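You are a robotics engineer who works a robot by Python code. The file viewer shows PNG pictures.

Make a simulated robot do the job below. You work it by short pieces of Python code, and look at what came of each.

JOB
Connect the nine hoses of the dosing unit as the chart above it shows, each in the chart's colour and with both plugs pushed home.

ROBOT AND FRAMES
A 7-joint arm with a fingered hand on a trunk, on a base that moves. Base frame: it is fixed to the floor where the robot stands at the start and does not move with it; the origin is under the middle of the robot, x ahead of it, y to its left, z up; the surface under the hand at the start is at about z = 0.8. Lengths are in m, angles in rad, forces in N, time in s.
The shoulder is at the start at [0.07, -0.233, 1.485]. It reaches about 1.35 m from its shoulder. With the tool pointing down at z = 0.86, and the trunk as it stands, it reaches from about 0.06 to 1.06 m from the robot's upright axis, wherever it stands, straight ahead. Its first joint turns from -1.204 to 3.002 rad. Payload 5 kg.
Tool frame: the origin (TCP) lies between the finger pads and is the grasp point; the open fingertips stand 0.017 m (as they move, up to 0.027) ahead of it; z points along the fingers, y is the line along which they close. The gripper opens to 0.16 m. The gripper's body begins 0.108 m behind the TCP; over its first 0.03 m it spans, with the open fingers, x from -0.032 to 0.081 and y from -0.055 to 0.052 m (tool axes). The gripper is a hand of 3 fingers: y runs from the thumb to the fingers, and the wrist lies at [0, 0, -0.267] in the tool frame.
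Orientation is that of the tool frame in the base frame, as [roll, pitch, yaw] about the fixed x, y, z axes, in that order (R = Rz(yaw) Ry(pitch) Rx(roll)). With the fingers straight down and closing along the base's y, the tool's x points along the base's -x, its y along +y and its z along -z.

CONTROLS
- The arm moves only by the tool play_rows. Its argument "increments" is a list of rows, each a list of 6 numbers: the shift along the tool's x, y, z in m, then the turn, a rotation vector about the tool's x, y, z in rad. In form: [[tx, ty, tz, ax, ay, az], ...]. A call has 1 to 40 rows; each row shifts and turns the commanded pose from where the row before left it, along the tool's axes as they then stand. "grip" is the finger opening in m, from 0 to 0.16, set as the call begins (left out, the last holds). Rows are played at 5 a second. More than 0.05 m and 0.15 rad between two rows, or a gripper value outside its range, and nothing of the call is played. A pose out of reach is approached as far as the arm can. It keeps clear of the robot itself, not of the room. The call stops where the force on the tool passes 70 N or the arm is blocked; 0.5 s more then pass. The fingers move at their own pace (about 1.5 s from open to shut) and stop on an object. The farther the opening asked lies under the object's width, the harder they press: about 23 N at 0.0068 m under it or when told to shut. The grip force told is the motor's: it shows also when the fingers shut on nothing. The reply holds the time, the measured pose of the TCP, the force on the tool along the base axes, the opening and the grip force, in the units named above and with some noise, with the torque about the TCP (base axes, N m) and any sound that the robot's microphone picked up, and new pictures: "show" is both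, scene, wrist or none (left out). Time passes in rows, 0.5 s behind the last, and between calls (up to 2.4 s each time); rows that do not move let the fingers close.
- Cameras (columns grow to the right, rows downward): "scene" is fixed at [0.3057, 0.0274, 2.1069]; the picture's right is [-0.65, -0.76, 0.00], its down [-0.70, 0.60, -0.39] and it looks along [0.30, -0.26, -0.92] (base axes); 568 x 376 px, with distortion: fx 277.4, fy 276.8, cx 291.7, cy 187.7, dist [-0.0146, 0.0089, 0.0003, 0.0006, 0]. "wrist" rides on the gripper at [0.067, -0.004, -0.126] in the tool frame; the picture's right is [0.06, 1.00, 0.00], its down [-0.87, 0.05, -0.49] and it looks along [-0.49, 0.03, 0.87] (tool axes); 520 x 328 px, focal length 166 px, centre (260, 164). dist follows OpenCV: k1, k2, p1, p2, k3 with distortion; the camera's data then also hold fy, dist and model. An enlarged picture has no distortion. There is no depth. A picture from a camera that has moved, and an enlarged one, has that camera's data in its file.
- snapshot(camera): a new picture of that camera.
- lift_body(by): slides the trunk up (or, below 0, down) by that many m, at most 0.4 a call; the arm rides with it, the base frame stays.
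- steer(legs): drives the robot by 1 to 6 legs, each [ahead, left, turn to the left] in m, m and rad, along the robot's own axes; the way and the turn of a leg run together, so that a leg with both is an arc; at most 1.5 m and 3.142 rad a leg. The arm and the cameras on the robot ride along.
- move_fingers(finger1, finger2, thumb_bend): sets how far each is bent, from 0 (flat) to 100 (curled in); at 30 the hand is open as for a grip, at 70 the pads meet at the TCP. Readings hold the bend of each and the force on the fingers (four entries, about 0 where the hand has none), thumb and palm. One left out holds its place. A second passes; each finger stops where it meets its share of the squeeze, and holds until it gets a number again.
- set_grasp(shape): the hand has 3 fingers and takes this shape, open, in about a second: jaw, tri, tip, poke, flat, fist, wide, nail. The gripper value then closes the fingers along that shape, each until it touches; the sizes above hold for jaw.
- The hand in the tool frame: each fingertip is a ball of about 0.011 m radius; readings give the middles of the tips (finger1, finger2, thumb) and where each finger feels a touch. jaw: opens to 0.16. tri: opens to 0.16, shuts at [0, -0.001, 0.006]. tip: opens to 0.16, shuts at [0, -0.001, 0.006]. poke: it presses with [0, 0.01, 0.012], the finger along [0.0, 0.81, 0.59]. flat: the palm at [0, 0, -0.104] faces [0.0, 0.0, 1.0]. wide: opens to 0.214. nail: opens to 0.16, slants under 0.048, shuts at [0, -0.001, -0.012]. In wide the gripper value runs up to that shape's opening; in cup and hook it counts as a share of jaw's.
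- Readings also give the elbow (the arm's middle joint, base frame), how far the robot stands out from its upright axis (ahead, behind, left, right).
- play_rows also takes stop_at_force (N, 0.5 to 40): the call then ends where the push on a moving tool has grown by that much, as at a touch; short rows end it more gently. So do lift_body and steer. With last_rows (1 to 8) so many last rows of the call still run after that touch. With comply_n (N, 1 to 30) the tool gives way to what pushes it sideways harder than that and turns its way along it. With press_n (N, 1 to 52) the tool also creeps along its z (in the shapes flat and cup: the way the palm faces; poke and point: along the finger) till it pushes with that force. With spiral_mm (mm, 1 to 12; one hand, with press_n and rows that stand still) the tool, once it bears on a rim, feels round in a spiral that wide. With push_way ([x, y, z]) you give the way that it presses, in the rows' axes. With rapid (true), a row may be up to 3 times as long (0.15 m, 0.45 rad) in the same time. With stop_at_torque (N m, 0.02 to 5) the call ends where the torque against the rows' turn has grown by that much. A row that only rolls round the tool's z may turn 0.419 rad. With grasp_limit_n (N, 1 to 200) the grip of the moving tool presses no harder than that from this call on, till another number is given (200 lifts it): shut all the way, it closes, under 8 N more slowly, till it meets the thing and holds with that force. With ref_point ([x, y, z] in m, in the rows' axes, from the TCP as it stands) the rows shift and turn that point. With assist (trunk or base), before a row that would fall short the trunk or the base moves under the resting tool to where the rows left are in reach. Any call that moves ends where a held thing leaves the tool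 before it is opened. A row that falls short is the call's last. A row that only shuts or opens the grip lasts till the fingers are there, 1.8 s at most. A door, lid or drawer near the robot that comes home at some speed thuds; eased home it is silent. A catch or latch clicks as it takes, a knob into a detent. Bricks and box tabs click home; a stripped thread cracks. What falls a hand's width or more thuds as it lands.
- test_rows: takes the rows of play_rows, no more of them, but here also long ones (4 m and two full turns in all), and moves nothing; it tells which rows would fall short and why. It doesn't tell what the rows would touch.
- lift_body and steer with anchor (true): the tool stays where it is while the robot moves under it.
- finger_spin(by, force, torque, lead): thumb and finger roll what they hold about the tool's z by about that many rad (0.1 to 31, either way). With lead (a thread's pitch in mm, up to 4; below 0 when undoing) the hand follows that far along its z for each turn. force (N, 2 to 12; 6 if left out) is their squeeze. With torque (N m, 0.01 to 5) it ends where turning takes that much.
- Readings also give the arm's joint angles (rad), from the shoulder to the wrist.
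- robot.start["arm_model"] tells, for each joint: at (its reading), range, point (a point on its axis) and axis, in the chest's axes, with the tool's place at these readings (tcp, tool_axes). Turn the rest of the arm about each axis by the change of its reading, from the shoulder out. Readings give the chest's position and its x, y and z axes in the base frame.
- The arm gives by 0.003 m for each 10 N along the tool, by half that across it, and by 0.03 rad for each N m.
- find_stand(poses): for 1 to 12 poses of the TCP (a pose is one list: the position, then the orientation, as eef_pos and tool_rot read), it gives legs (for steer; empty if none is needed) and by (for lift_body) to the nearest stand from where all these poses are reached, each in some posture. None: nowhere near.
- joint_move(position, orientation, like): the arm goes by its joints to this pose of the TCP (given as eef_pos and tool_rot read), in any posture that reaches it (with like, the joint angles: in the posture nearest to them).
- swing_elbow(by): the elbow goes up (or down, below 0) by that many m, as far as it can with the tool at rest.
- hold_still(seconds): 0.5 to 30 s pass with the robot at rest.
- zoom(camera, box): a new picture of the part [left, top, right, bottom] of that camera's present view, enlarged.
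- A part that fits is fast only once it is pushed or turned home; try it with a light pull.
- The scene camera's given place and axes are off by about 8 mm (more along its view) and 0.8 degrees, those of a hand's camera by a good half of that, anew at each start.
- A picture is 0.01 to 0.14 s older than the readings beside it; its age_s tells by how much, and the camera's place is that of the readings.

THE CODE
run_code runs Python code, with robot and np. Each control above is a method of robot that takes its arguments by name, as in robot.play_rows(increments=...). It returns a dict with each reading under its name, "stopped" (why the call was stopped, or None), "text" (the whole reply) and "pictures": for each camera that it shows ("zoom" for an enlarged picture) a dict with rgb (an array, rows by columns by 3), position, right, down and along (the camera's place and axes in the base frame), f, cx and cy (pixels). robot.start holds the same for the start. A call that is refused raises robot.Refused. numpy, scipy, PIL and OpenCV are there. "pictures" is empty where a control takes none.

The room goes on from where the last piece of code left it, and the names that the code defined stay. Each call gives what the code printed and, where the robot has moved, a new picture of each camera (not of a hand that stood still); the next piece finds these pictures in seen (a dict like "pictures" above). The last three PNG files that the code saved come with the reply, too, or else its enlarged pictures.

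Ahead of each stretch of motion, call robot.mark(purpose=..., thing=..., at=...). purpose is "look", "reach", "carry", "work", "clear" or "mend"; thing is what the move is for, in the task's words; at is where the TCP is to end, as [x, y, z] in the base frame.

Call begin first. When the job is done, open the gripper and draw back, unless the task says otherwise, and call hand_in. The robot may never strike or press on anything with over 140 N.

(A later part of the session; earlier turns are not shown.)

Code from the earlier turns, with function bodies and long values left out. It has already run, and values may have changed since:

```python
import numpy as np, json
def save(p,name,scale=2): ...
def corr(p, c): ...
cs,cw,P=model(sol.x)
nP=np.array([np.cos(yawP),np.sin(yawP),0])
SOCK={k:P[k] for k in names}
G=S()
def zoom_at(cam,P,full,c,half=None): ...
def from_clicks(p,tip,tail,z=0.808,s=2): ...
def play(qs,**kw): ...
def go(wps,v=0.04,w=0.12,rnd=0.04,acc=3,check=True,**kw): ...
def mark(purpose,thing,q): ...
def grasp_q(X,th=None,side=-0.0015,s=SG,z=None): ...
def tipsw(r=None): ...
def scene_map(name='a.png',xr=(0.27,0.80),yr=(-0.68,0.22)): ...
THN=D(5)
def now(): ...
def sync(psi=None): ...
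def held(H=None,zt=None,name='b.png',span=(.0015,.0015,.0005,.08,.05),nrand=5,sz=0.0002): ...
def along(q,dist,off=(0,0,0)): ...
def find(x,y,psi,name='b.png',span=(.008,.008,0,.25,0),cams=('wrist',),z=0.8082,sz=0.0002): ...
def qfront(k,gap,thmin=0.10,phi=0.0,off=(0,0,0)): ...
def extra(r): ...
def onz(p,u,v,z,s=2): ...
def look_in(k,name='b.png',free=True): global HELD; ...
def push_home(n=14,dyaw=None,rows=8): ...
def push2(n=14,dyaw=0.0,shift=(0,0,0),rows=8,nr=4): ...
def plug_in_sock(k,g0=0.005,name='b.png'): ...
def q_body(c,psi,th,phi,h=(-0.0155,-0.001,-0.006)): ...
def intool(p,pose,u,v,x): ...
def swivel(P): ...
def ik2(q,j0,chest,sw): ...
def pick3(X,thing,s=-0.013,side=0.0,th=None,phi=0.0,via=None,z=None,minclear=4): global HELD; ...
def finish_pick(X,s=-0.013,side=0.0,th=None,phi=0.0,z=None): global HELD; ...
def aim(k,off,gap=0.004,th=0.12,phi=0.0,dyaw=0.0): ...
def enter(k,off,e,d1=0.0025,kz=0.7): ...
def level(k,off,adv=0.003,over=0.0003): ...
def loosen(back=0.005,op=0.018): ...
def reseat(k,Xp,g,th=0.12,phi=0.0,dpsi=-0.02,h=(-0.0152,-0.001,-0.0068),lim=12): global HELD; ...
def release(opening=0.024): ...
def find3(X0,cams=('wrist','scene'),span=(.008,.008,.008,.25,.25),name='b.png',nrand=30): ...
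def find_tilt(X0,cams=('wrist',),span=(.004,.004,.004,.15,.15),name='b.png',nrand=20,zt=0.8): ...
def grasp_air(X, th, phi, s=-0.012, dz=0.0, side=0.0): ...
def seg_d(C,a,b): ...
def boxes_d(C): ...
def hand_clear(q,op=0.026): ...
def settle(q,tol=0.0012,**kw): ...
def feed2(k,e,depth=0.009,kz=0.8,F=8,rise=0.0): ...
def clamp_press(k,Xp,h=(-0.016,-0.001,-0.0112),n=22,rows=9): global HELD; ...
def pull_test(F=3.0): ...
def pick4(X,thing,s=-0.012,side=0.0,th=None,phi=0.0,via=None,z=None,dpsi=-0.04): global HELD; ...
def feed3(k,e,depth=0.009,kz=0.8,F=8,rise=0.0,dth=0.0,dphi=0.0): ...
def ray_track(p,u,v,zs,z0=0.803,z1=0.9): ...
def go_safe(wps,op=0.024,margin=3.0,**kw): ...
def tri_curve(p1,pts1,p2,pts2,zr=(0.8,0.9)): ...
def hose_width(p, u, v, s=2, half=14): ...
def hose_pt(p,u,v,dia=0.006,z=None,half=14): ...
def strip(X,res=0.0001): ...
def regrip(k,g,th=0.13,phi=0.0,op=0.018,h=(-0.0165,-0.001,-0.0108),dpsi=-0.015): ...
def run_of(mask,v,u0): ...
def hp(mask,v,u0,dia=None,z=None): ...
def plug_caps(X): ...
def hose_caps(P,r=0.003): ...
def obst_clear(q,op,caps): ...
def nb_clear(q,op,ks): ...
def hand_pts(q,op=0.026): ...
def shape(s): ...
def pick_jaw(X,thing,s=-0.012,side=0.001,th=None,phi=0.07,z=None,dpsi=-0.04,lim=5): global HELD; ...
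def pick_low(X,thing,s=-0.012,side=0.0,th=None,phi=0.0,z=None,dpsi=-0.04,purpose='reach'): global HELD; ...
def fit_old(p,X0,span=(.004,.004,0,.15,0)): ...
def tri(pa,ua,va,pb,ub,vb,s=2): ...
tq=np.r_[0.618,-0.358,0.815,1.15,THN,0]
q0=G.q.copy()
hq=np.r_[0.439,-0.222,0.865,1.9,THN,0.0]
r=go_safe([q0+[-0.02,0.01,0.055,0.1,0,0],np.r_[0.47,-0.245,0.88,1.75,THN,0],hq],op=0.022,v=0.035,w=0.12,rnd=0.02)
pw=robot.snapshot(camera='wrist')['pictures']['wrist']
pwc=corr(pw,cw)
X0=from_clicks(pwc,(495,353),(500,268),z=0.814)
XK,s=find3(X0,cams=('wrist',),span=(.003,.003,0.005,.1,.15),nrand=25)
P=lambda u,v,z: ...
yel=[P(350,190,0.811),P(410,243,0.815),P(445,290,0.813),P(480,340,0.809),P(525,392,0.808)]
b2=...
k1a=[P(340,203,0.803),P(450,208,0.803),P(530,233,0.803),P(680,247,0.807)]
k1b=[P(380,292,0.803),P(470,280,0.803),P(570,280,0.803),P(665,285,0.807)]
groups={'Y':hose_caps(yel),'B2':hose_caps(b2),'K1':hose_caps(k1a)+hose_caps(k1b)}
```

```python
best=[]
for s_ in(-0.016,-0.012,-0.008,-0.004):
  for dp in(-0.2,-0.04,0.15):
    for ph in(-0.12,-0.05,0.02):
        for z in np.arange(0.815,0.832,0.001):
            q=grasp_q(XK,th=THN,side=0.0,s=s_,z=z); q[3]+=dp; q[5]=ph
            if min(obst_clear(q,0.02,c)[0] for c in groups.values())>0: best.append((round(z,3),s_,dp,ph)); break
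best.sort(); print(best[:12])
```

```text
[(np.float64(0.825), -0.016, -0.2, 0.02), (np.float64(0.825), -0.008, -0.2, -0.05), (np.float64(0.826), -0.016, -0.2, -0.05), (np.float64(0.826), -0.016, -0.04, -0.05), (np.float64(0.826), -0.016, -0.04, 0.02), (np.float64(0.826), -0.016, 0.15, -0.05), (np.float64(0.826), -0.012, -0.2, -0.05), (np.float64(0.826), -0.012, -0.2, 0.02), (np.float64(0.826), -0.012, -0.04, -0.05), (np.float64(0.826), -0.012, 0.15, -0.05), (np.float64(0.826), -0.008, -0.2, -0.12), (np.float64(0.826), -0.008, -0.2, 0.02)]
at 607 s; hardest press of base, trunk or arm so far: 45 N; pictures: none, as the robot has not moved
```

```python
pick_low(XK,'black hose',s=-0.010,side=0.0,dpsi=-0.08,phi=-0.04,z=0.8255)
sync(); q0=G.q.copy()
mark('carry','black hose',[0.405,-0.36,0.82,2.1,THN,0])
r=go([q0+[0,0,0.005,0,0,0],q0+[-0.003,-0.004,0.016,0,0,0]],v=0.006,acc=2,rnd=0.003,check=False); extra(r); tipsw()
```

```text
t 607.6 pos [0.4406, -0.2121, 0.8292] F [0.6, -0.1, 0.0] open 0.022 ff 0.1 stop None j [1.428, 0.965, -2.15, 1.749, -0.815, -0.141, -1.07]
   pinch [ 0.4404 -0.2132  0.8411  1.7882  0.0891 -0.0384] off mm [-3.3 -0.8  0.6] rot mrad [ 1.4  1.9 -5.5]
t 609.4 pos [0.4425, -0.2111, 0.8091] F [-0.7, 0.7, 1.4] open 0.0223 ff 0.1 stop stopped in row 5: the force on the tool changed by as much as was asked; the commanded pose now lies on the row's line, as far along as the tool got j [1.398, 0.949, -2.149, 1.723, -0.791, -0.154, -1.08]
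   pinch [ 0.4422 -0.2122  0.821   1.7909  0.0841 -0.0434] off mm [0. 0. 0.] rot mrad [0. 0. 0.]
before closing [-10.4  -0.1  -4.3]
  F [-0.6, -0.1, 2.6] forces [2.0, 1.6, 4.2] ff 5.0 tips [[0.0148, 0.0079, -0.0117], [-0.0152, 0.0165, -0.0123], [-0.0003, -0.0183, -0.0134]] 
  world [[0.4394, -0.2273, 0.817], [0.4244, -0.2001, 0.8197], [0.4616, -0.207, 0.8211]] touch [[0.4468, -0.2234, 0.8146], [0.4333, -0.1967, 0.8158], [0.4527, -0.2108, 0.8172]] t 611.3
held [ 0.4438 -0.2038  0.8161  1.9058  0.1076] score 0.93 in tool mm [-7.7 -1.2 -7.6] [-0.993  0.111 -0.029]
t 612.4 pos [0.4403, -0.214, 0.8237] F [-0.8, 0.8, -0.9] open 0.0069 ff 5.1 stop None j [1.412, 0.969, -2.142, 1.745, -0.808, -0.155, -1.08]
   pinch [ 0.44   -0.2151  0.8356  1.788   0.0821 -0.0434] off mm [-1.2  0.9 -0.2] rot mrad [-2.  -0.9 -1.5]
  F [-0.8, 0.8, -0.9] forces [2.2, 1.6, 4.0] ff 5.1 tips [[0.0148, 0.0079, -0.0117], [-0.0152, 0.0165, -0.0123], [-0.0003, -0.0183, -0.0134]] 
  world [[0.4355, -0.2311, 0.8338], [0.4206, -0.2039, 0.8365], [0.4578, -0.211, 0.8379]] touch [[0.4424, -0.226, 0.8304], [0.4306, -0.2007, 0.8336], [0.4492, -0.2139, 0.8335]] t 612.4
at 612 s; hardest press of base, trunk or arm so far: 45 N; pictures: scene, wrist, b.png
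```

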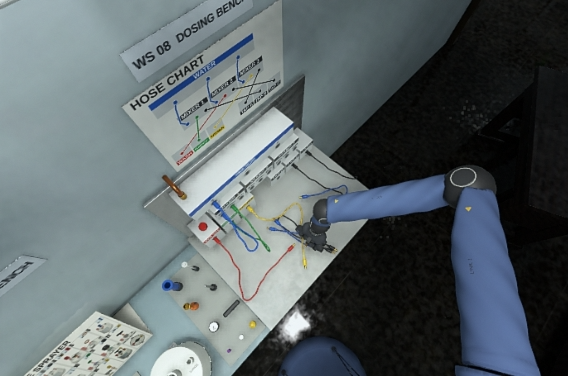

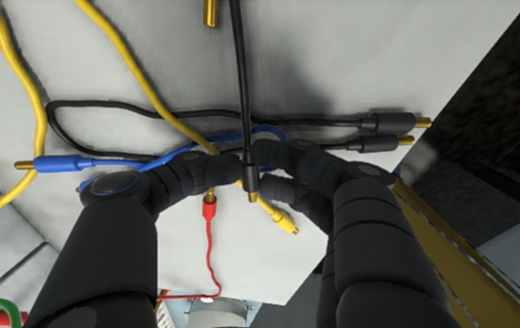

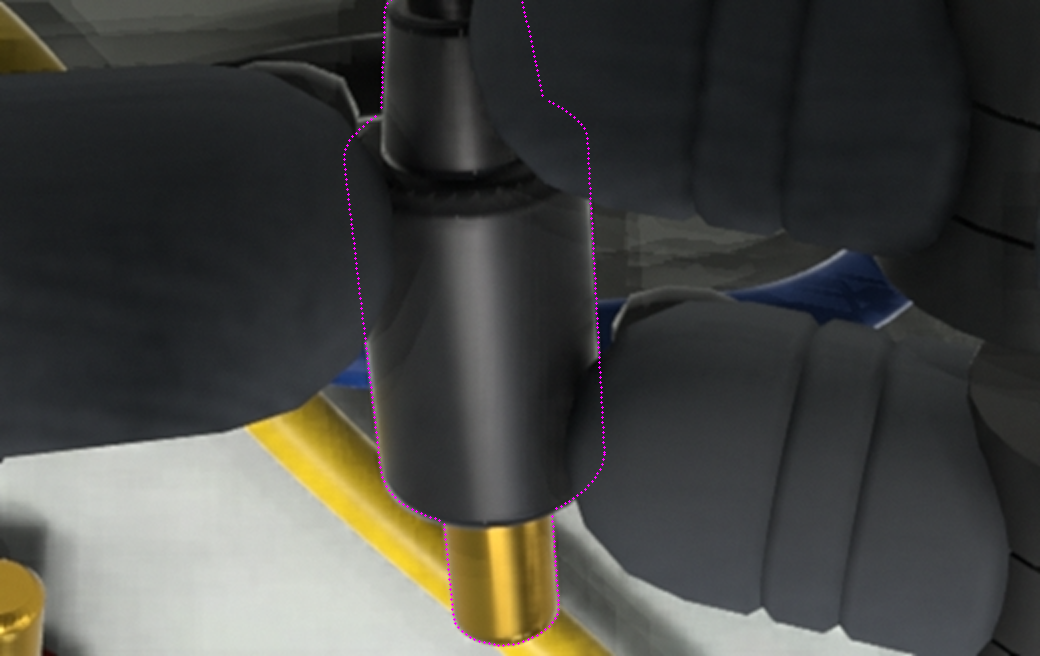

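```python
sync(); tq=np.r_[0.40,-0.335,0.8135,1.98,THN,0]
mark('carry','black hose',tq)
r=go([np.r_[0.42,-0.27,0.842,1.88,THN,0],tq+[0.002,0.008,0.016,0,0,0],tq+[0,0,0.001,0,0,0]],v=0.018,w=0.08,acc=2,rnd=0.015,grip=0.0,grasp_limit_n=9); extra(r); tipsw()
tv=scene_map('a.png',xr=(0.27,0.78),yr=(-0.68,-0.05))
pw=robot.snapshot(camera='wrist')['pictures']['wrist']; save(pw,'c.png',2)
```

```text
t 614.6 pos [0.3989, -0.3331, 0.8032] F [-0.3, 0.9, 2.2] open 0.0052 ff 8.8 stop None j [1.368, 1.093, -2.129, 1.653, -0.833, -0.066, -1.459]
   pinch [ 0.3994 -0.334   0.8152  1.9852  0.088   0.0066] off mm [-0.7  0.9  0.7] rot mrad [-2.   6.3  5.2]
  F [-0.3, 0.9, 2.2] forces [5.3, 3.9, 10.4] ff 8.8 tips [[0.0154, 0.0073, -0.0111], [-0.015, 0.015, -0.0126], [0.0001, -0.0169, -0.013]] 
  world [[0.3988, -0.3509, 0.813], [0.3797, -0.3264, 0.8172], [0.4149, -0.3274, 0.816]] touch [[0.4036, -0.3463, 0.8083], [0.3868, -0.3214, 0.8146], [0.408, -0.3311, 0.811]] t 614.6
at 615 s; hardest press of base, trunk or arm so far: 45 N; pictures: scene, wrist, a.png, c.png
```

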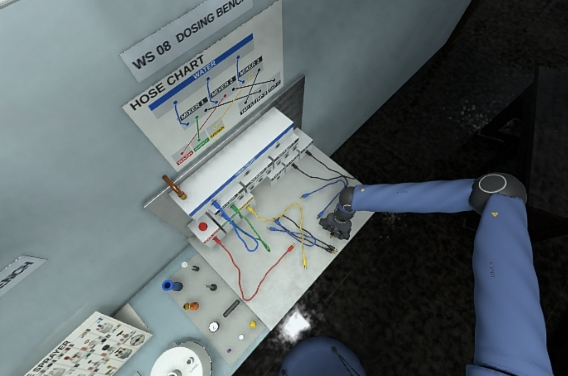

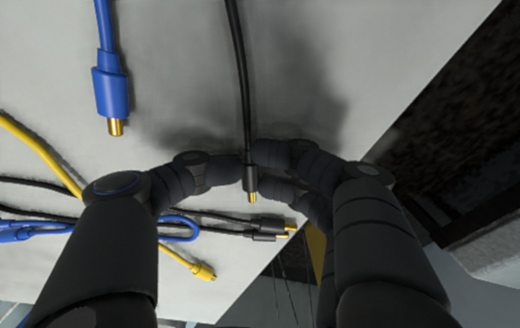

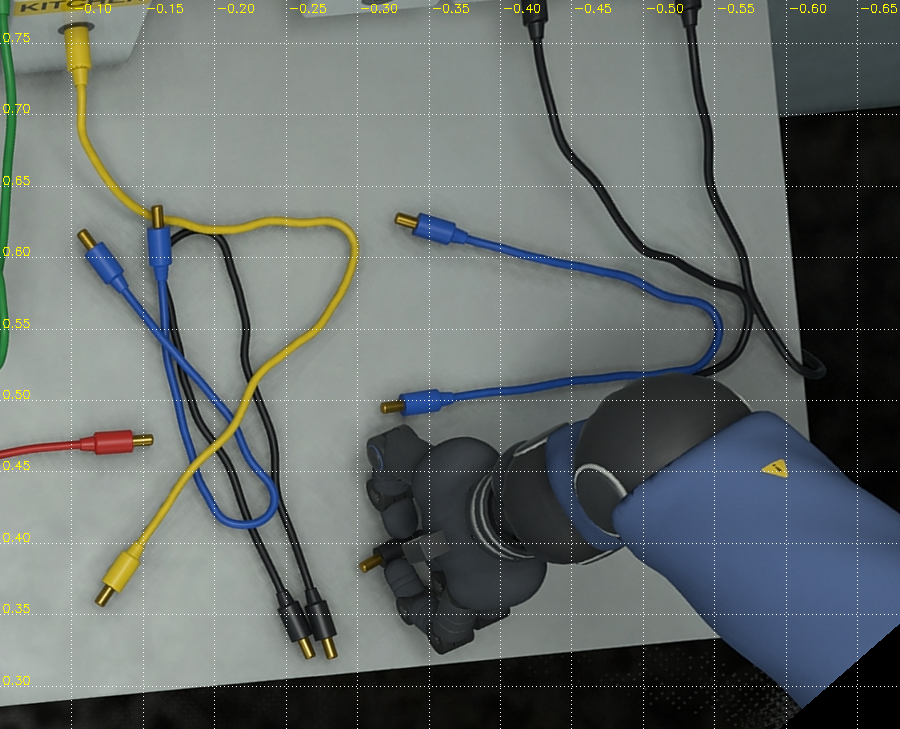

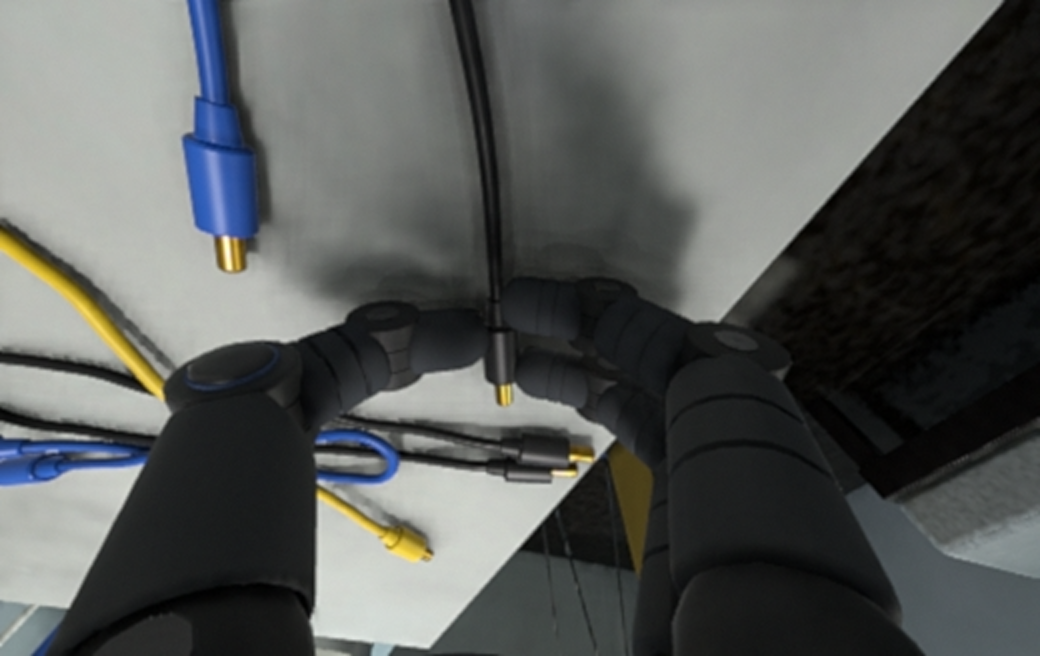

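```python
def let_go(thing,op=0.024,rise=0.02):
    sync(); q0=G.q.copy()
    mark('clear',thing,q0+[0,0,rise,0,0,0])
    r=play(np.array([q0,q0,q0+[0,0,0.002,0,0,0],q0+[0,0,0.008,0,0,0],q0+[0,0,rise,0,0,0]]),grip=op,grasp_limit_n=200); extra(r); return G.q.copy()
q0=let_go('black hose')
hq=np.r_[0.499,-0.356,0.845,1.68,THN,0.0]
mark('reach','blue hose',hq)
r=go_safe([q0+[0.015,-0.003,0.02,-0.03,0,0],hq+[-0.02,0.004,0.008,0.05,0,0],hq],op=0.024,v=0.025,w=0.12,rnd=0.02); sync()
XA,s=find(0.497,-0.343,1.71,span=(.005,.005,0,.2,0))
```

```text
t 616.8 pos [0.3982, -0.3327, 0.8232] F [0.1, -0.4, 0.0] open 0.0229 ff 0.0 stop None j [1.393, 1.114, -2.119, 1.684, -0.866, -0.072, -1.452]
   pinch [ 0.3986 -0.3336  0.8352  1.9828  0.086   0.0026] off mm [-3.   0.  -1.2] rot mrad [-1.7 -2.5 -1.4]
least room plug TB 147.0 at row 6 of 7
t 618.6 pos [0.4957, -0.3544, 0.8295] F [-0.9, -0.2, -0.4] open 0.0229 ff 0.1 stop None j [1.407, 1.019, -2.082, 1.482, -0.887, 0.044, -1.213]
   pinch [ 0.4958 -0.3554  0.8415  1.6797  0.085   0.0016] off mm [-3.2  0.6 -3.5] rot mrad [-2.4  1.3 -0.3]
plug [ 0.5001 -0.3417  0.8083  1.7324  0.1128] score 0.87
at 619 s; hardest press of base, trunk or arm so far: 45 N; pictures: scene, wrist, b.png
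```

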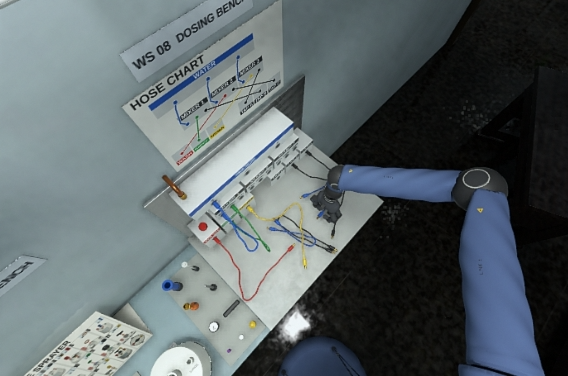

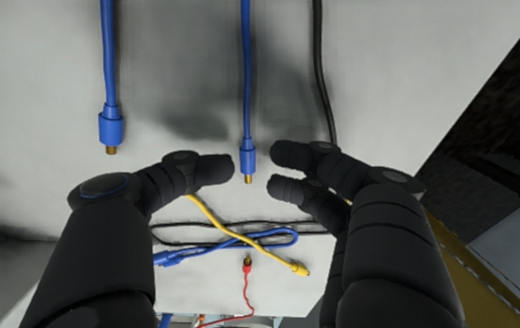

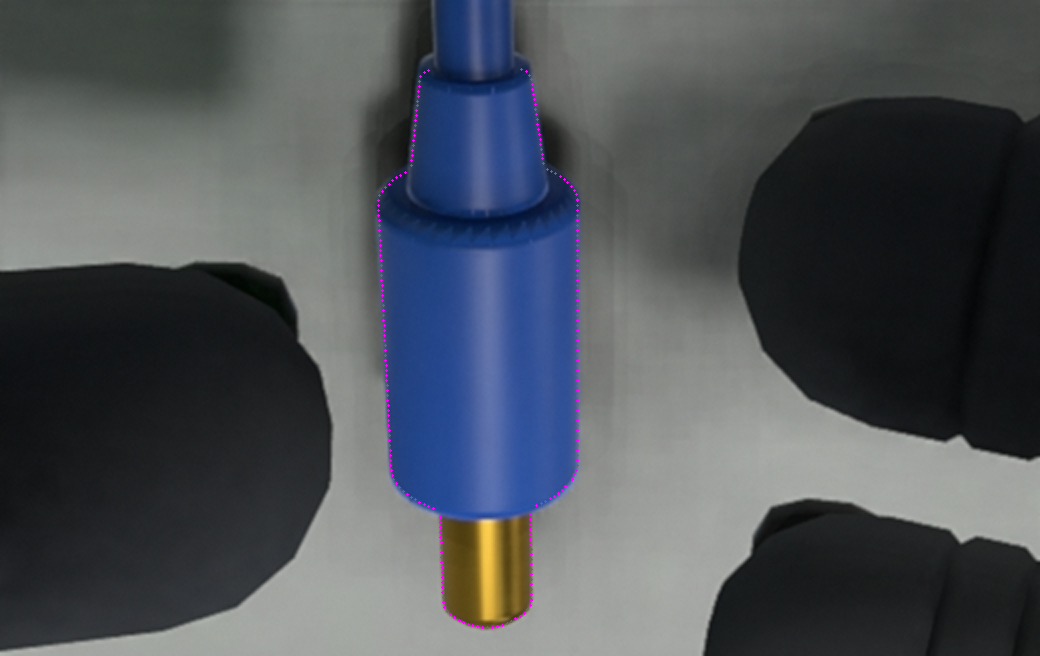

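```python
XA[4]=0.0
pick_low(XA,'blue hose',s=-0.013,side=0.0,dpsi=-0.02,th=0.11)
sync(); q0=G.q.copy(); k='M2H'
mark('carry','blue hose',qfront(k,0.02,0.13,0.0))
r=go([q0+[0,0,0.012,0,0,0]],v=0.008,acc=2,grip=0.0,grasp_limit_n=13,check=False); extra(r); tipsw()
HELD,sc=held(sz=0.0007)
```

```text
t 619.6 pos [0.5022, -0.3529, 0.8148] F [-0.1, -0.4, 0.3] open 0.0229 ff 0.0 stop None j [1.381, 1.002, -2.079, 1.44, -0.855, 0.073, -1.257]
   pinch [ 0.5023 -0.3542  0.8267  1.7079  0.109  -0.0066] off mm [ 0.2  0.3 -0.3] rot mrad [-0.1 -6.6 -4.5]
t 621.1 pos [0.5005, -0.3522, 0.8002] F [0.2, -0.3, 1.1] open 0.0247 ff 0.0 stop stopped in row 5: the force on the tool changed by as much as was asked; the commanded pose now lies on the row's line, as far along as the tool got j [1.358, 0.986, -2.077, 1.414, -0.843, 0.08, -1.267]
   pinch [ 0.5007 -0.3535  0.8121  1.7154  0.108  -0.0016] off mm [0. 0. 0.] rot mrad [0. 0. 0.]
before closing [-12.2   0.1  -5.6]
  F [0.4, 0.3, 1.6] forces [2.4, 1.3, 2.9] ff 5.0 tips [[0.0152, 0.0109, -0.0129], [-0.0151, 0.0166, -0.012], [0.0, -0.0187, -0.0132]] 
  world [[0.4924, -0.3699, 0.8098], [0.4824, -0.3409, 0.8123], [0.5195, -0.3507, 0.8118]] touch [[0.4981, -0.3688, 0.8025], [0.4919, -0.339, 0.8092], [0.5093, -0.3513, 0.8099]] t 622.5
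held [ 0.5021 -0.3419  0.8085  1.7366  0.0924] score 0.86 in tool mm [-12.2  -1.2  -7.6] [-1.     0.019  0.015]
t 623.6 pos [0.5002, -0.3534, 0.8124] F [0.0, -0.2, 0.5] open 0.0079 ff 13.3 stop None j [1.372, 1.0, -2.072, 1.431, -0.857, 0.077, -1.267]
   pinch [ 0.5004 -0.3547  0.8243  1.7164  0.11   -0.0016] off mm [-2.3 -0.2  0.8] rot mrad [ 2.1 -0.1 -1.1]
  F [0.0, -0.2, 0.5] forces [3.2, 5.1, 10.2] ff 13.3 tips [[0.0151, 0.0105, -0.0116], [-0.0154, 0.0148, -0.0116], [-0.0003, -0.0173, -0.0137]] 
  world [[0.4922, -0.371, 0.8223], [0.4835, -0.3417, 0.8256], [0.5175, -0.3521, 0.8261]] touch [[0.4986, -0.3669, 0.822], [0.4909, -0.3404, 0.824], [0.5083, -0.3535, 0.823]] t 623.6
held [ 0.5019 -0.3438  0.821   1.7051  0.1062] score 0.91 in tool mm [-12.4  -1.   -7.7] [-1.    -0.012  0.003]
at 628 s; hardest press of base, trunk or arm so far: 45 N; pictures: scene, wrist, b.png
```

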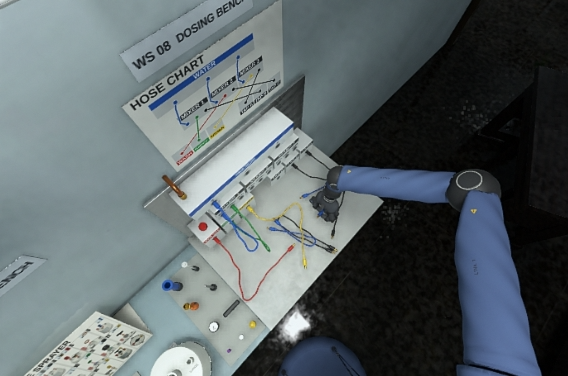

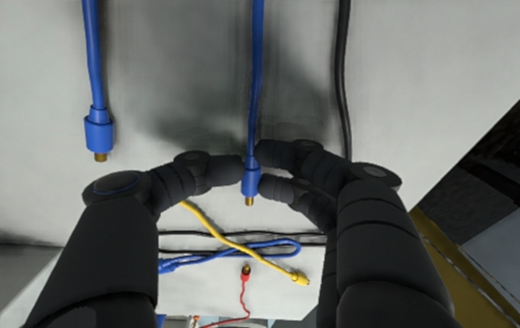

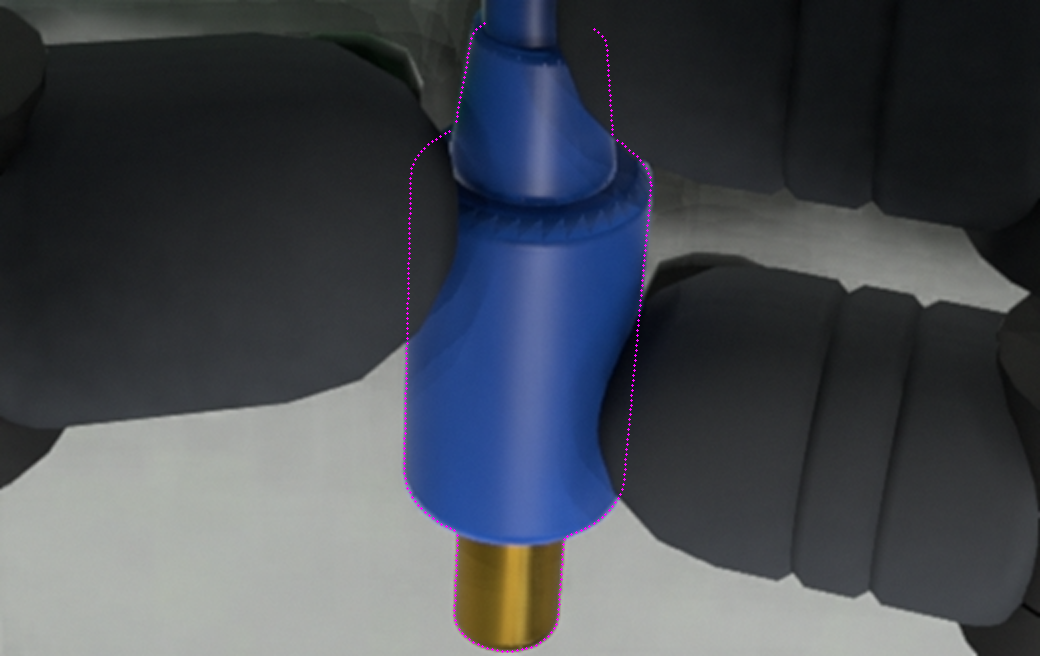

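```python
sync()
r=go_safe([np.r_[0.50,-0.33,0.875,1.55,0.11,0],np.r_[0.51,-0.23,0.99,0.75,0.11,0],np.r_[0.60,-0.165,1.03,0.14,0.125,0]],op=0.012,v=0.025,w=0.11,rnd=0.05); tipsw()
tv=scene_map('a.png',xr=(0.27,0.78),yr=(-0.68,-0.05))
pw=robot.snapshot(camera='wrist')['pictures']['wrist']; save(pw,'c.png',2)
```

```text
least room plug M1C 100.6 at row 16 of 17
t 636.5 pos [0.6014, -0.1606, 1.018] F [0.3, -0.4, -0.2] open 0.0075 ff 13.2 stop None j [1.504, 0.869, -1.782, 1.677, -1.218, -0.148, 0.646]
   pinch [ 0.6    -0.1608  1.0299  0.1407  0.121   0.0006] off mm [-0.1  4.2 -0.1] rot mrad [0.  4.  0.7]
  F [0.3, -0.4, -0.2] forces [2.9, 5.0, 9.2] ff 13.2 tips [[0.0151, 0.0105, -0.0116], [-0.0154, 0.0148, -0.0116], [-0.0003, -0.0173, -0.0137]] 
  world [[0.5837, -0.1525, 1.0277], [0.6131, -0.144, 1.0314], [0.6025, -0.1779, 1.0316]] touch [[0.5884, -0.1594, 1.0264], [0.6143, -0.152, 1.0296], [0.6012, -0.1693, 1.0277]] t 636.5
at 643 s; hardest press of base, trunk or arm so far: 45 N; pictures: scene, wrist, a.png, c.png
```

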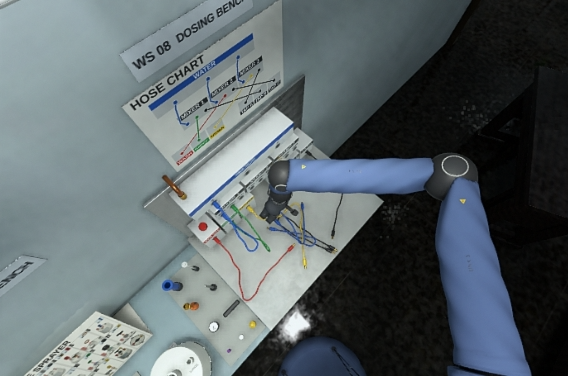

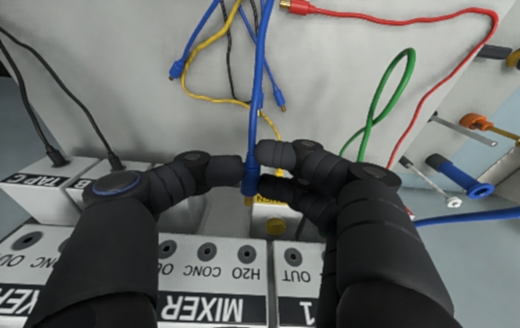

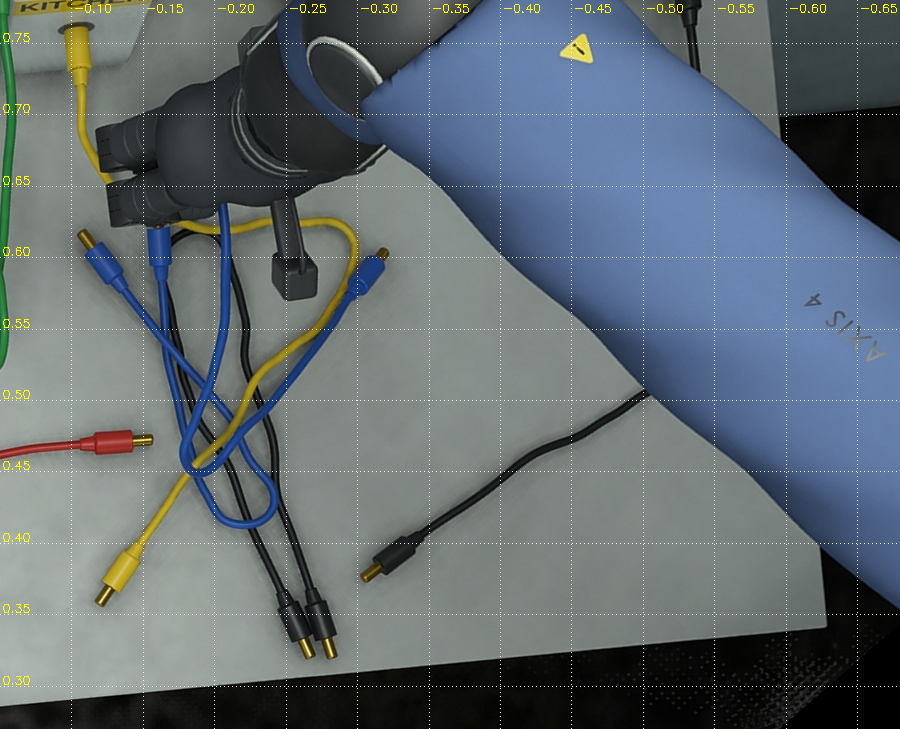

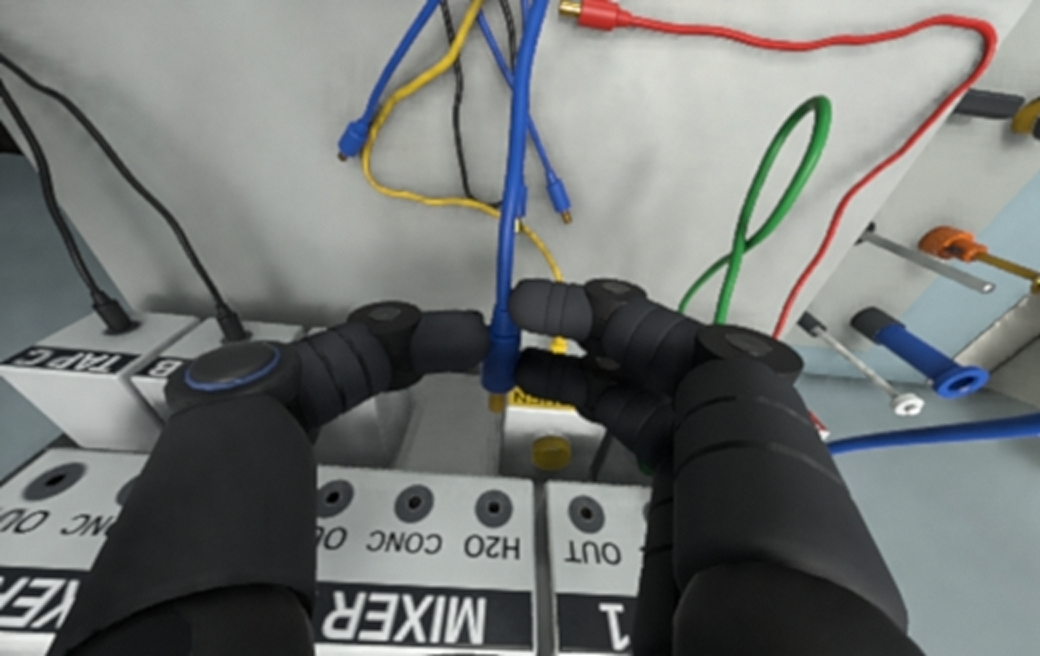

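```python
HELD,sc=held(name=None,sz=0.0005); sync()
qf=qfront(k,0.016,0.125,0.0); print(qf.round(4))
r=go_safe([qf],op=0.012,v=0.02,w=0.1,acc=2); 
OFF,e,inl=look_in(k,free=False)
mark('work','blue hose',qfront(k,-0.014,0.125,0.0))
OFF,e,inl=aim(k,OFF,0.005,0.125,0.0)
```

```text
held [ 0.611  -0.1628  1.0274  0.0737  0.2407] score 0.76 in tool mm [-12.   -1.7  -7.5] [-0.991 -0.064 -0.12 ]
[ 0.6836 -0.149   1.0238  0.1612  0.1255  0.    ]
least room unit 28.8 at row 5 of 6
t 646.3 pos [0.6865, -0.1478, 1.0109] F [0.2, 0.9, -0.7] open 0.0048 ff 13.2 stop None j [1.501, 0.742, -1.784, 1.442, -1.196, -0.089, 0.532]
   pinch [ 0.685  -0.1481  1.0228  0.1598  0.127   0.0016] off mm [ 1.4  0.9 -1. ] rot mrad [ 1.8 -1.2 -1.4]
held [ 0.696  -0.1472  1.021   0.0995  0.3205] score 0.87 in tool mm [-11.4  -1.4  -7.4] [-0.98  -0.057 -0.191]
tip rel socket mm: in -16.1 left 1.6 up 2.2 | yaw 0.004 pitch 0.320
socket seen: left 1.0 up 0.4  r 12.2 inl 0.89
  tip rel SEEN socket: in -16.1 left 0.6 up 1.7
aim [ 0.6952 -0.1471  1.0225  0.1556  0.125   0.    ] plug pitch 0.317 {'j5': np.float64(101.9), 'fore': np.float64(116.5), 'l56': np.float64(54.9), 'j6': np.float64(15.8), 'l7': np.float64(2.0)}
t 647.5 pos [0.6973, -0.1484, 1.0109] F [-0.9, -0.3, -0.2] open 0.0048 ff 13.2 stop None j [1.499, 0.724, -1.782, 1.403, -1.197, -0.079, 0.52]
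   pinch [ 0.6958 -0.1486  1.0228  0.1537  0.124   0.0006] off mm [ 0.6 -1.6  0.3] rot mrad [ 0.4  1.1 -1.9]
held [ 0.7084 -0.1487  1.0196  0.0919  0.3449] score 0.86 in tool mm [-11.5  -1.4  -7.1] [-0.974 -0.059 -0.219]
tip rel socket mm: in -4.2 left -1.2 up 1.4 | yaw -0.003 pitch 0.345
socket seen: left -0.2 up 1.0  r 12.1 inl 0.88
  tip rel SEEN socket: in -4.2 left -1.0 up 0.3
at 648 s; hardest press of base, trunk or arm so far: 45 N; pictures: scene, wrist, b.png
```

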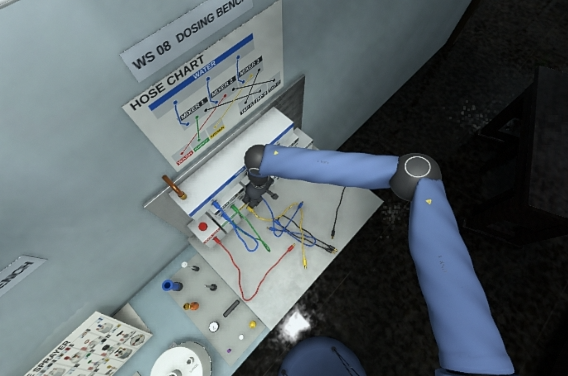

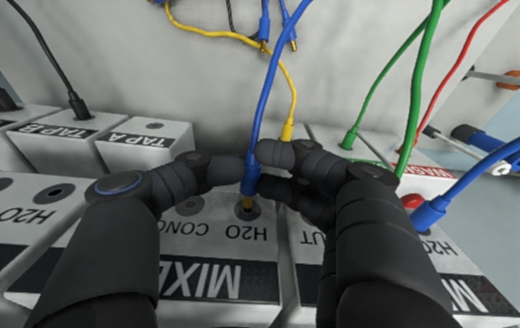

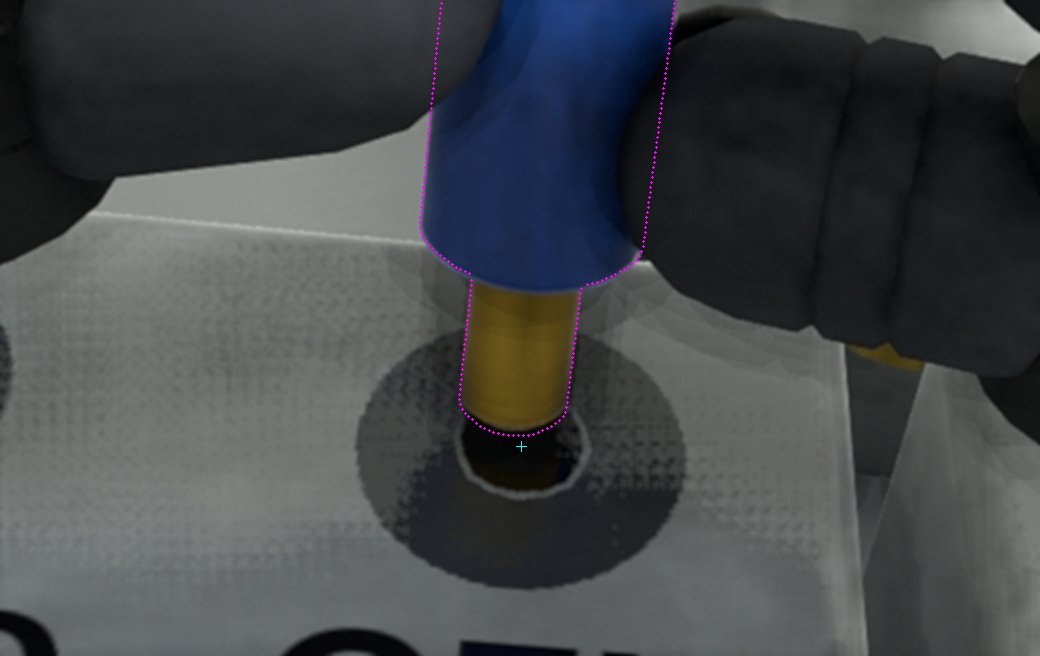

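```python
d=feed3(k,e,depth=0.008,kz=0.8,F=8,rise=0.006)
Xp,g=plug_in_sock(k,max(0.014-d,0.002))
```

```text
t 649.3 pos [0.6995, -0.1475, 1.0072] F [-5.0, -1.5, 0.6] open 0.0052 ff 12.8 stop stopped in row 5: the force on the tool changed by as much as was asked; the commanded pose now lies on the row's line, as far along as the tool got j [1.494, 0.716, -1.78, 1.391, -1.194, -0.08, 0.517]
   pinch [ 0.698  -0.1477  1.0191  0.1514  0.126  -0.0016] off mm [0. 0. 0.] rot mrad [0. 0. 0.]
  F [-5.0, -1.5, 0.6] forces [5.3, 7.3, 13.9] ff 12.8 tips [[0.0149, 0.0111, -0.011], [-0.0152, 0.0142, -0.0118], [-0.0008, -0.0153, -0.0138]] 
  world [[0.6818, -0.139, 1.0162], [0.7108, -0.1314, 1.0208], [0.7009, -0.1627, 1.021]] touch [[0.6884, -0.1451, 1.0081], [0.7121, -0.1397, 1.0189], [0.7025, -0.1555, 1.0144]] t 649.3
fed: tip in -2.7 left 0.4 up -2.7
M2H gap 18.7 mm yaw 0.003 pitch 0.200 score 0.78 in tool [ -8.6  -1.7 -11.4] [-0.996 -0.053 -0.075]
at 650 s; hardest press of base, trunk or arm so far: 45 N; pictures: scene, wrist, b.png
```

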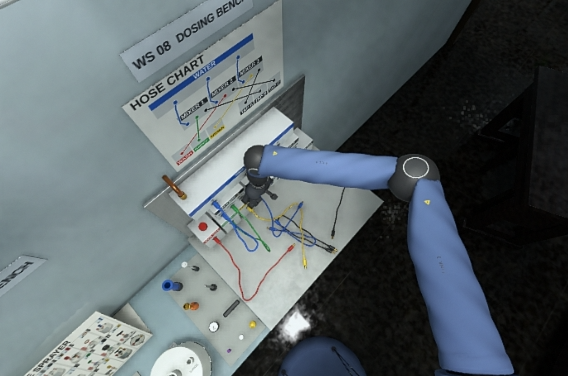

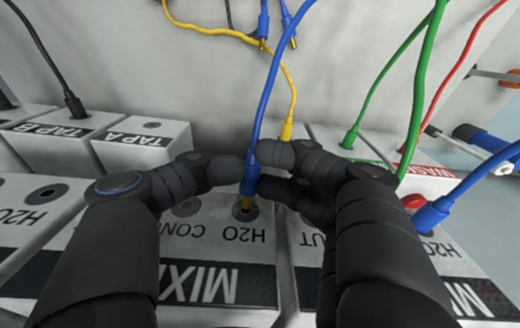

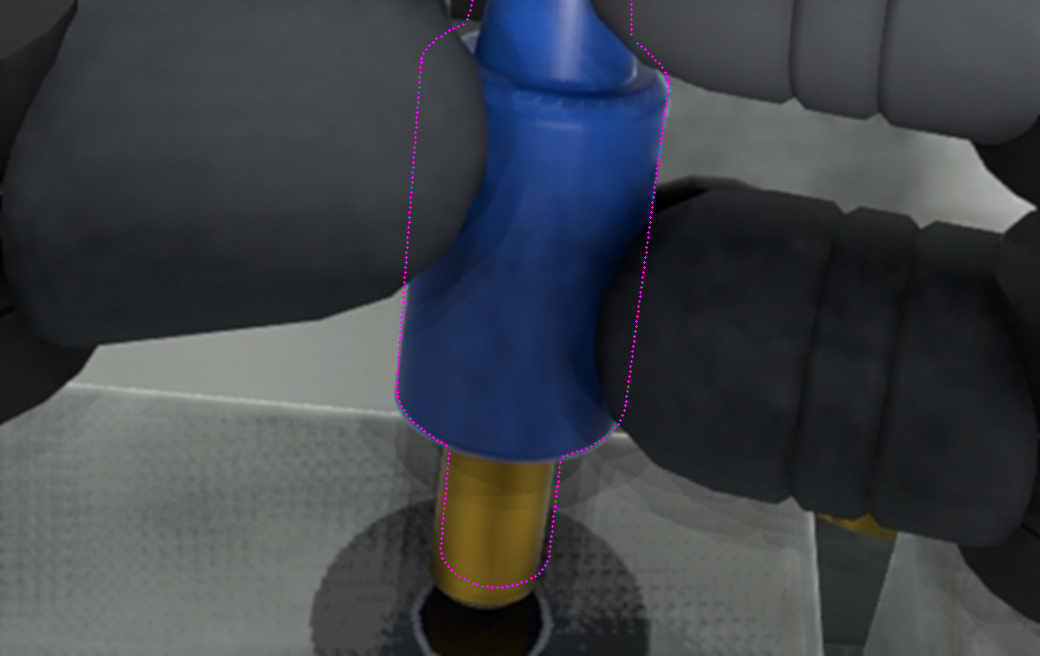

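```python
sync(); q0=G.q.copy()
r=play(np.array([along(q0,-0.003,(0,0,0.001)),along(q0,-0.0035,(0,0,0.004)),along(q0,-0.0035,(0,0,0.0055)),along(q0,-0.0035,(0,0,0.0055))])); extra(r)
HELD=(HELD[0]+np.array([-0.001,0,0.0014]),HELD[1])
OFF,e,inl=look_in(k,free=False); print(G.q)
```

```text
t 650.5 pos [0.6984, -0.146, 1.0124] F [0.2, -0.3, -0.2] open 0.0052 ff 12.8 stop None j [1.499, 0.719, -1.777, 1.4, -1.203, -0.08, 0.52]
   pinch [ 0.6969 -0.1462  1.0243  0.1537  0.125   0.0006] off mm [ 2.7  1.5 -1.2] rot mrad [-1.1 -0.4  0.4]
held [ 0.7098 -0.1459  1.021   0.0706  0.4229] score 0.83 in tool mm [-12.7  -1.7  -5.8] [-0.953 -0.077 -0.293]
tip rel socket mm: in -3.3 left 0.9 up 4.7 | yaw -0.025 pitch 0.423
socket seen: left 0.5 up 0.3  r 12.2 inl 0.88
  tip rel SEEN socket: in -3.3 left 0.4 up 4.4
[ 0.6962 -0.1462  1.0256  0.1543  0.1262 -0.0011]
at 651 s; hardest press of base, trunk or arm so far: 45 N; pictures: scene, wrist, b.png
```

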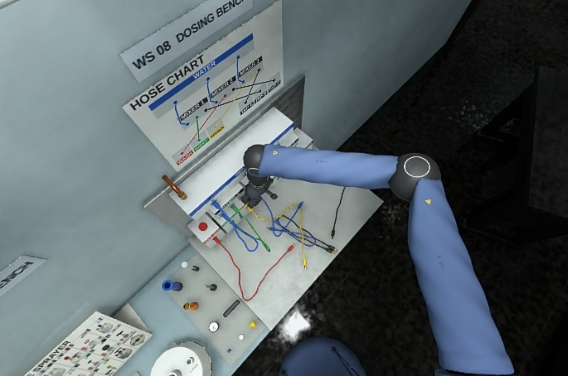

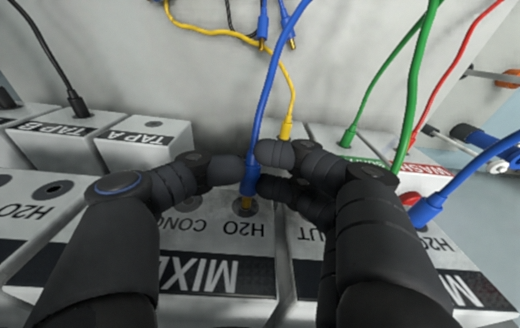

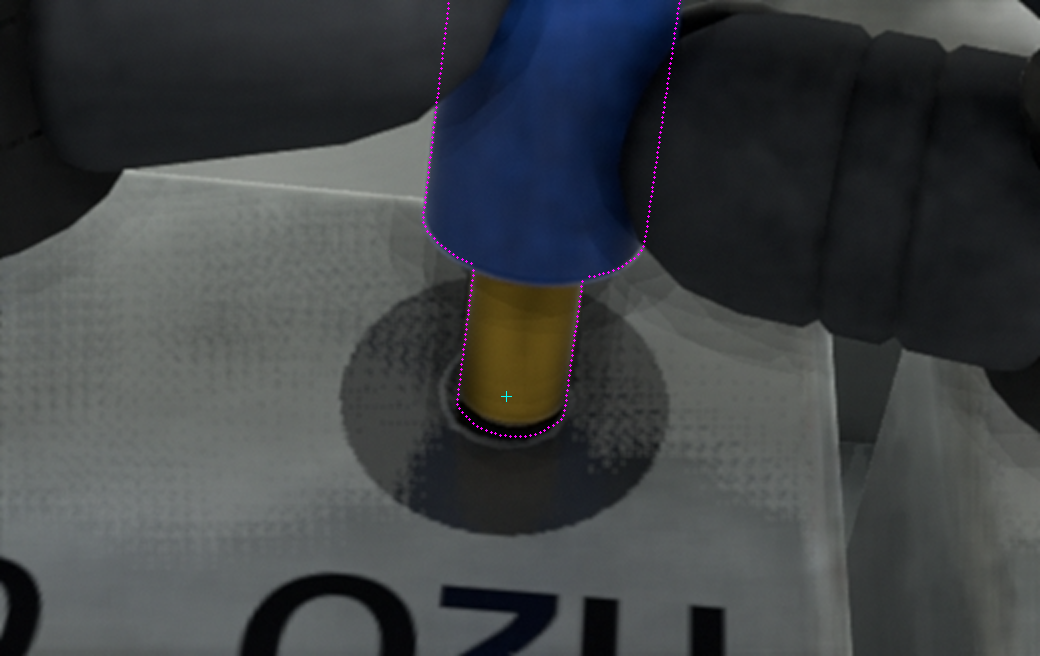

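```python
sync(); q0=G.q.copy()
r=play(np.array([along(q0,0.0005,(0,-0.0003,-0.0018)),along(q0,0.001,(0,-0.0004,-0.003))])); extra(r); sync(); print((G.q-q0).round(4))
pz=zoom_at('wrist',SOCK[k],robot.snapshot(camera='wrist')['pictures']['wrist'],cw); save(pz,'c.png',2)
```

```text
t 651.1 pos [0.6995, -0.1467, 1.0096] F [0.1, -0.8, -0.1] open 0.0052 ff 12.8 stop None j [1.496, 0.719, -1.777, 1.395, -1.201, -0.079, 0.517]
   pinch [ 0.698  -0.1469  1.0215  0.1534  0.125  -0.0016] off mm [ 0.8 -0.4 -1.1] rot mrad [-0.7  1.1 -0.9]
[ 0.0006 -0.0006 -0.0023 -0.0011 -0.0015  0.0026]
at 651 s; hardest press of base, trunk or arm so far: 45 N; pictures: scene, wrist, c.png
```

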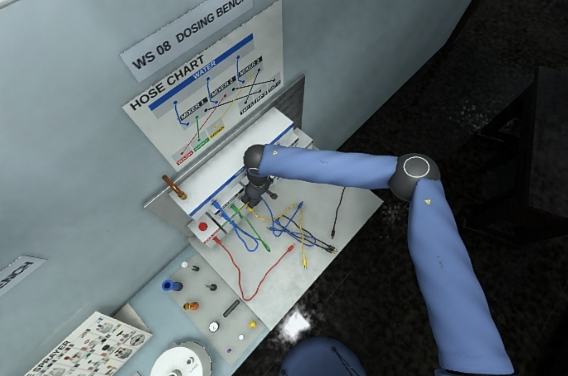

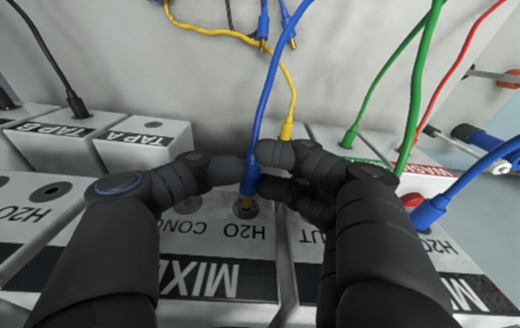

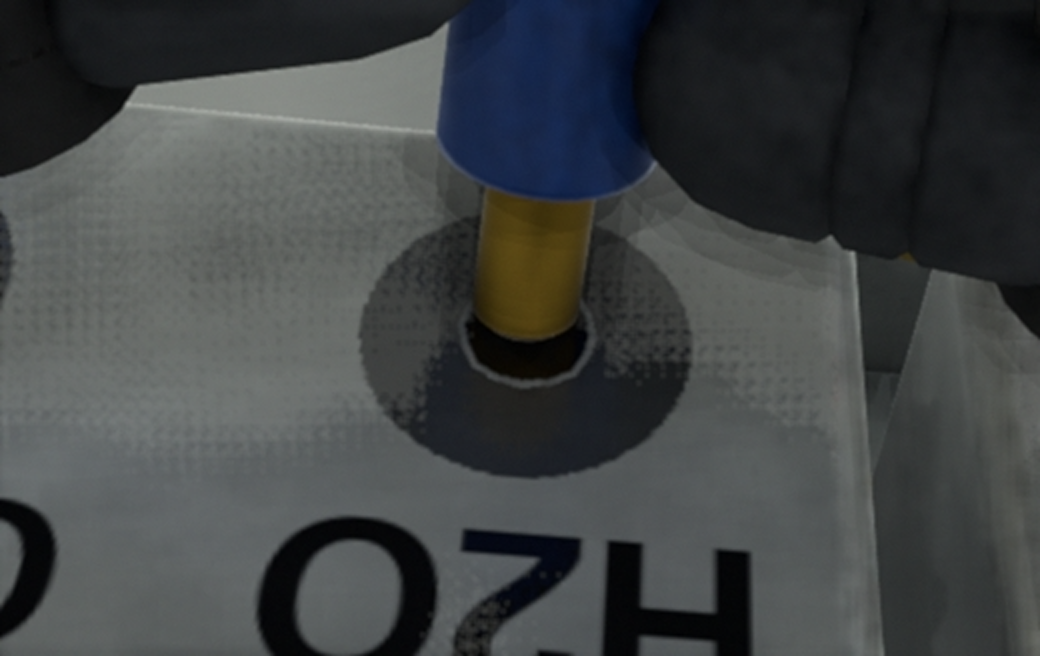

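```python
sync(); q0=G.q.copy()
ss=[0.002,0.004,0.006,0.008,0.010,0.012,0.0135]; up=[0.0003,0.0008,0.0018,0.003,0.0045,0.006,0.007]
r=play(np.array([along(q0,s,(0,0,u)) for s,u in zip(ss,up)]),stop_at_force=9); extra(r); tipsw(); sync(); dd=G.q-q0; print(dd[:3]@nP,dd[2])
Xp,g=plug_in_sock(k,max(0.0165-dd[:3]@nP,0.002))
```

```text
t 652.6 pos [0.7036, -0.1475, 1.0107] F [-3.9, 0.7, 1.7] open 0.0053 ff 12.6 stop stopped in row 5: the force on the tool changed by as much as was asked; the commanded pose now lies on the row's line, as far along as the tool got j [1.494, 0.714, -1.775, 1.384, -1.199, -0.079, 0.51]
   pinch [ 0.7021 -0.1477  1.0226  0.1526  0.126   0.0004] off mm [0. 0. 0.] rot mrad [0. 0. 0.]
  F [-3.9, 0.7, 1.7] forces [6.2, 9.0, 13.6] ff 12.6 tips [[0.0149, 0.0111, -0.011], [-0.0152, 0.0142, -0.0118], [-0.0008, -0.0153, -0.0138]] 
  world [[0.6859, -0.139, 1.0197], [0.7149, -0.1314, 1.0243], [0.705, -0.1628, 1.0245]] touch [[0.6929, -0.1456, 1.0118], [0.716, -0.1389, 1.0222], [0.7057, -0.1548, 1.018]] t 652.6
0.00460311525666394 -0.0009429887372180978
M2H gap 10.1 mm yaw 0.016 pitch 0.149 score 0.81 in tool [-13.3  -1.5 -11.5] [-0.999 -0.043 -0.023]
at 653 s; hardest press of base, trunk or arm so far: 45 N; pictures: scene, wrist, b.png
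```

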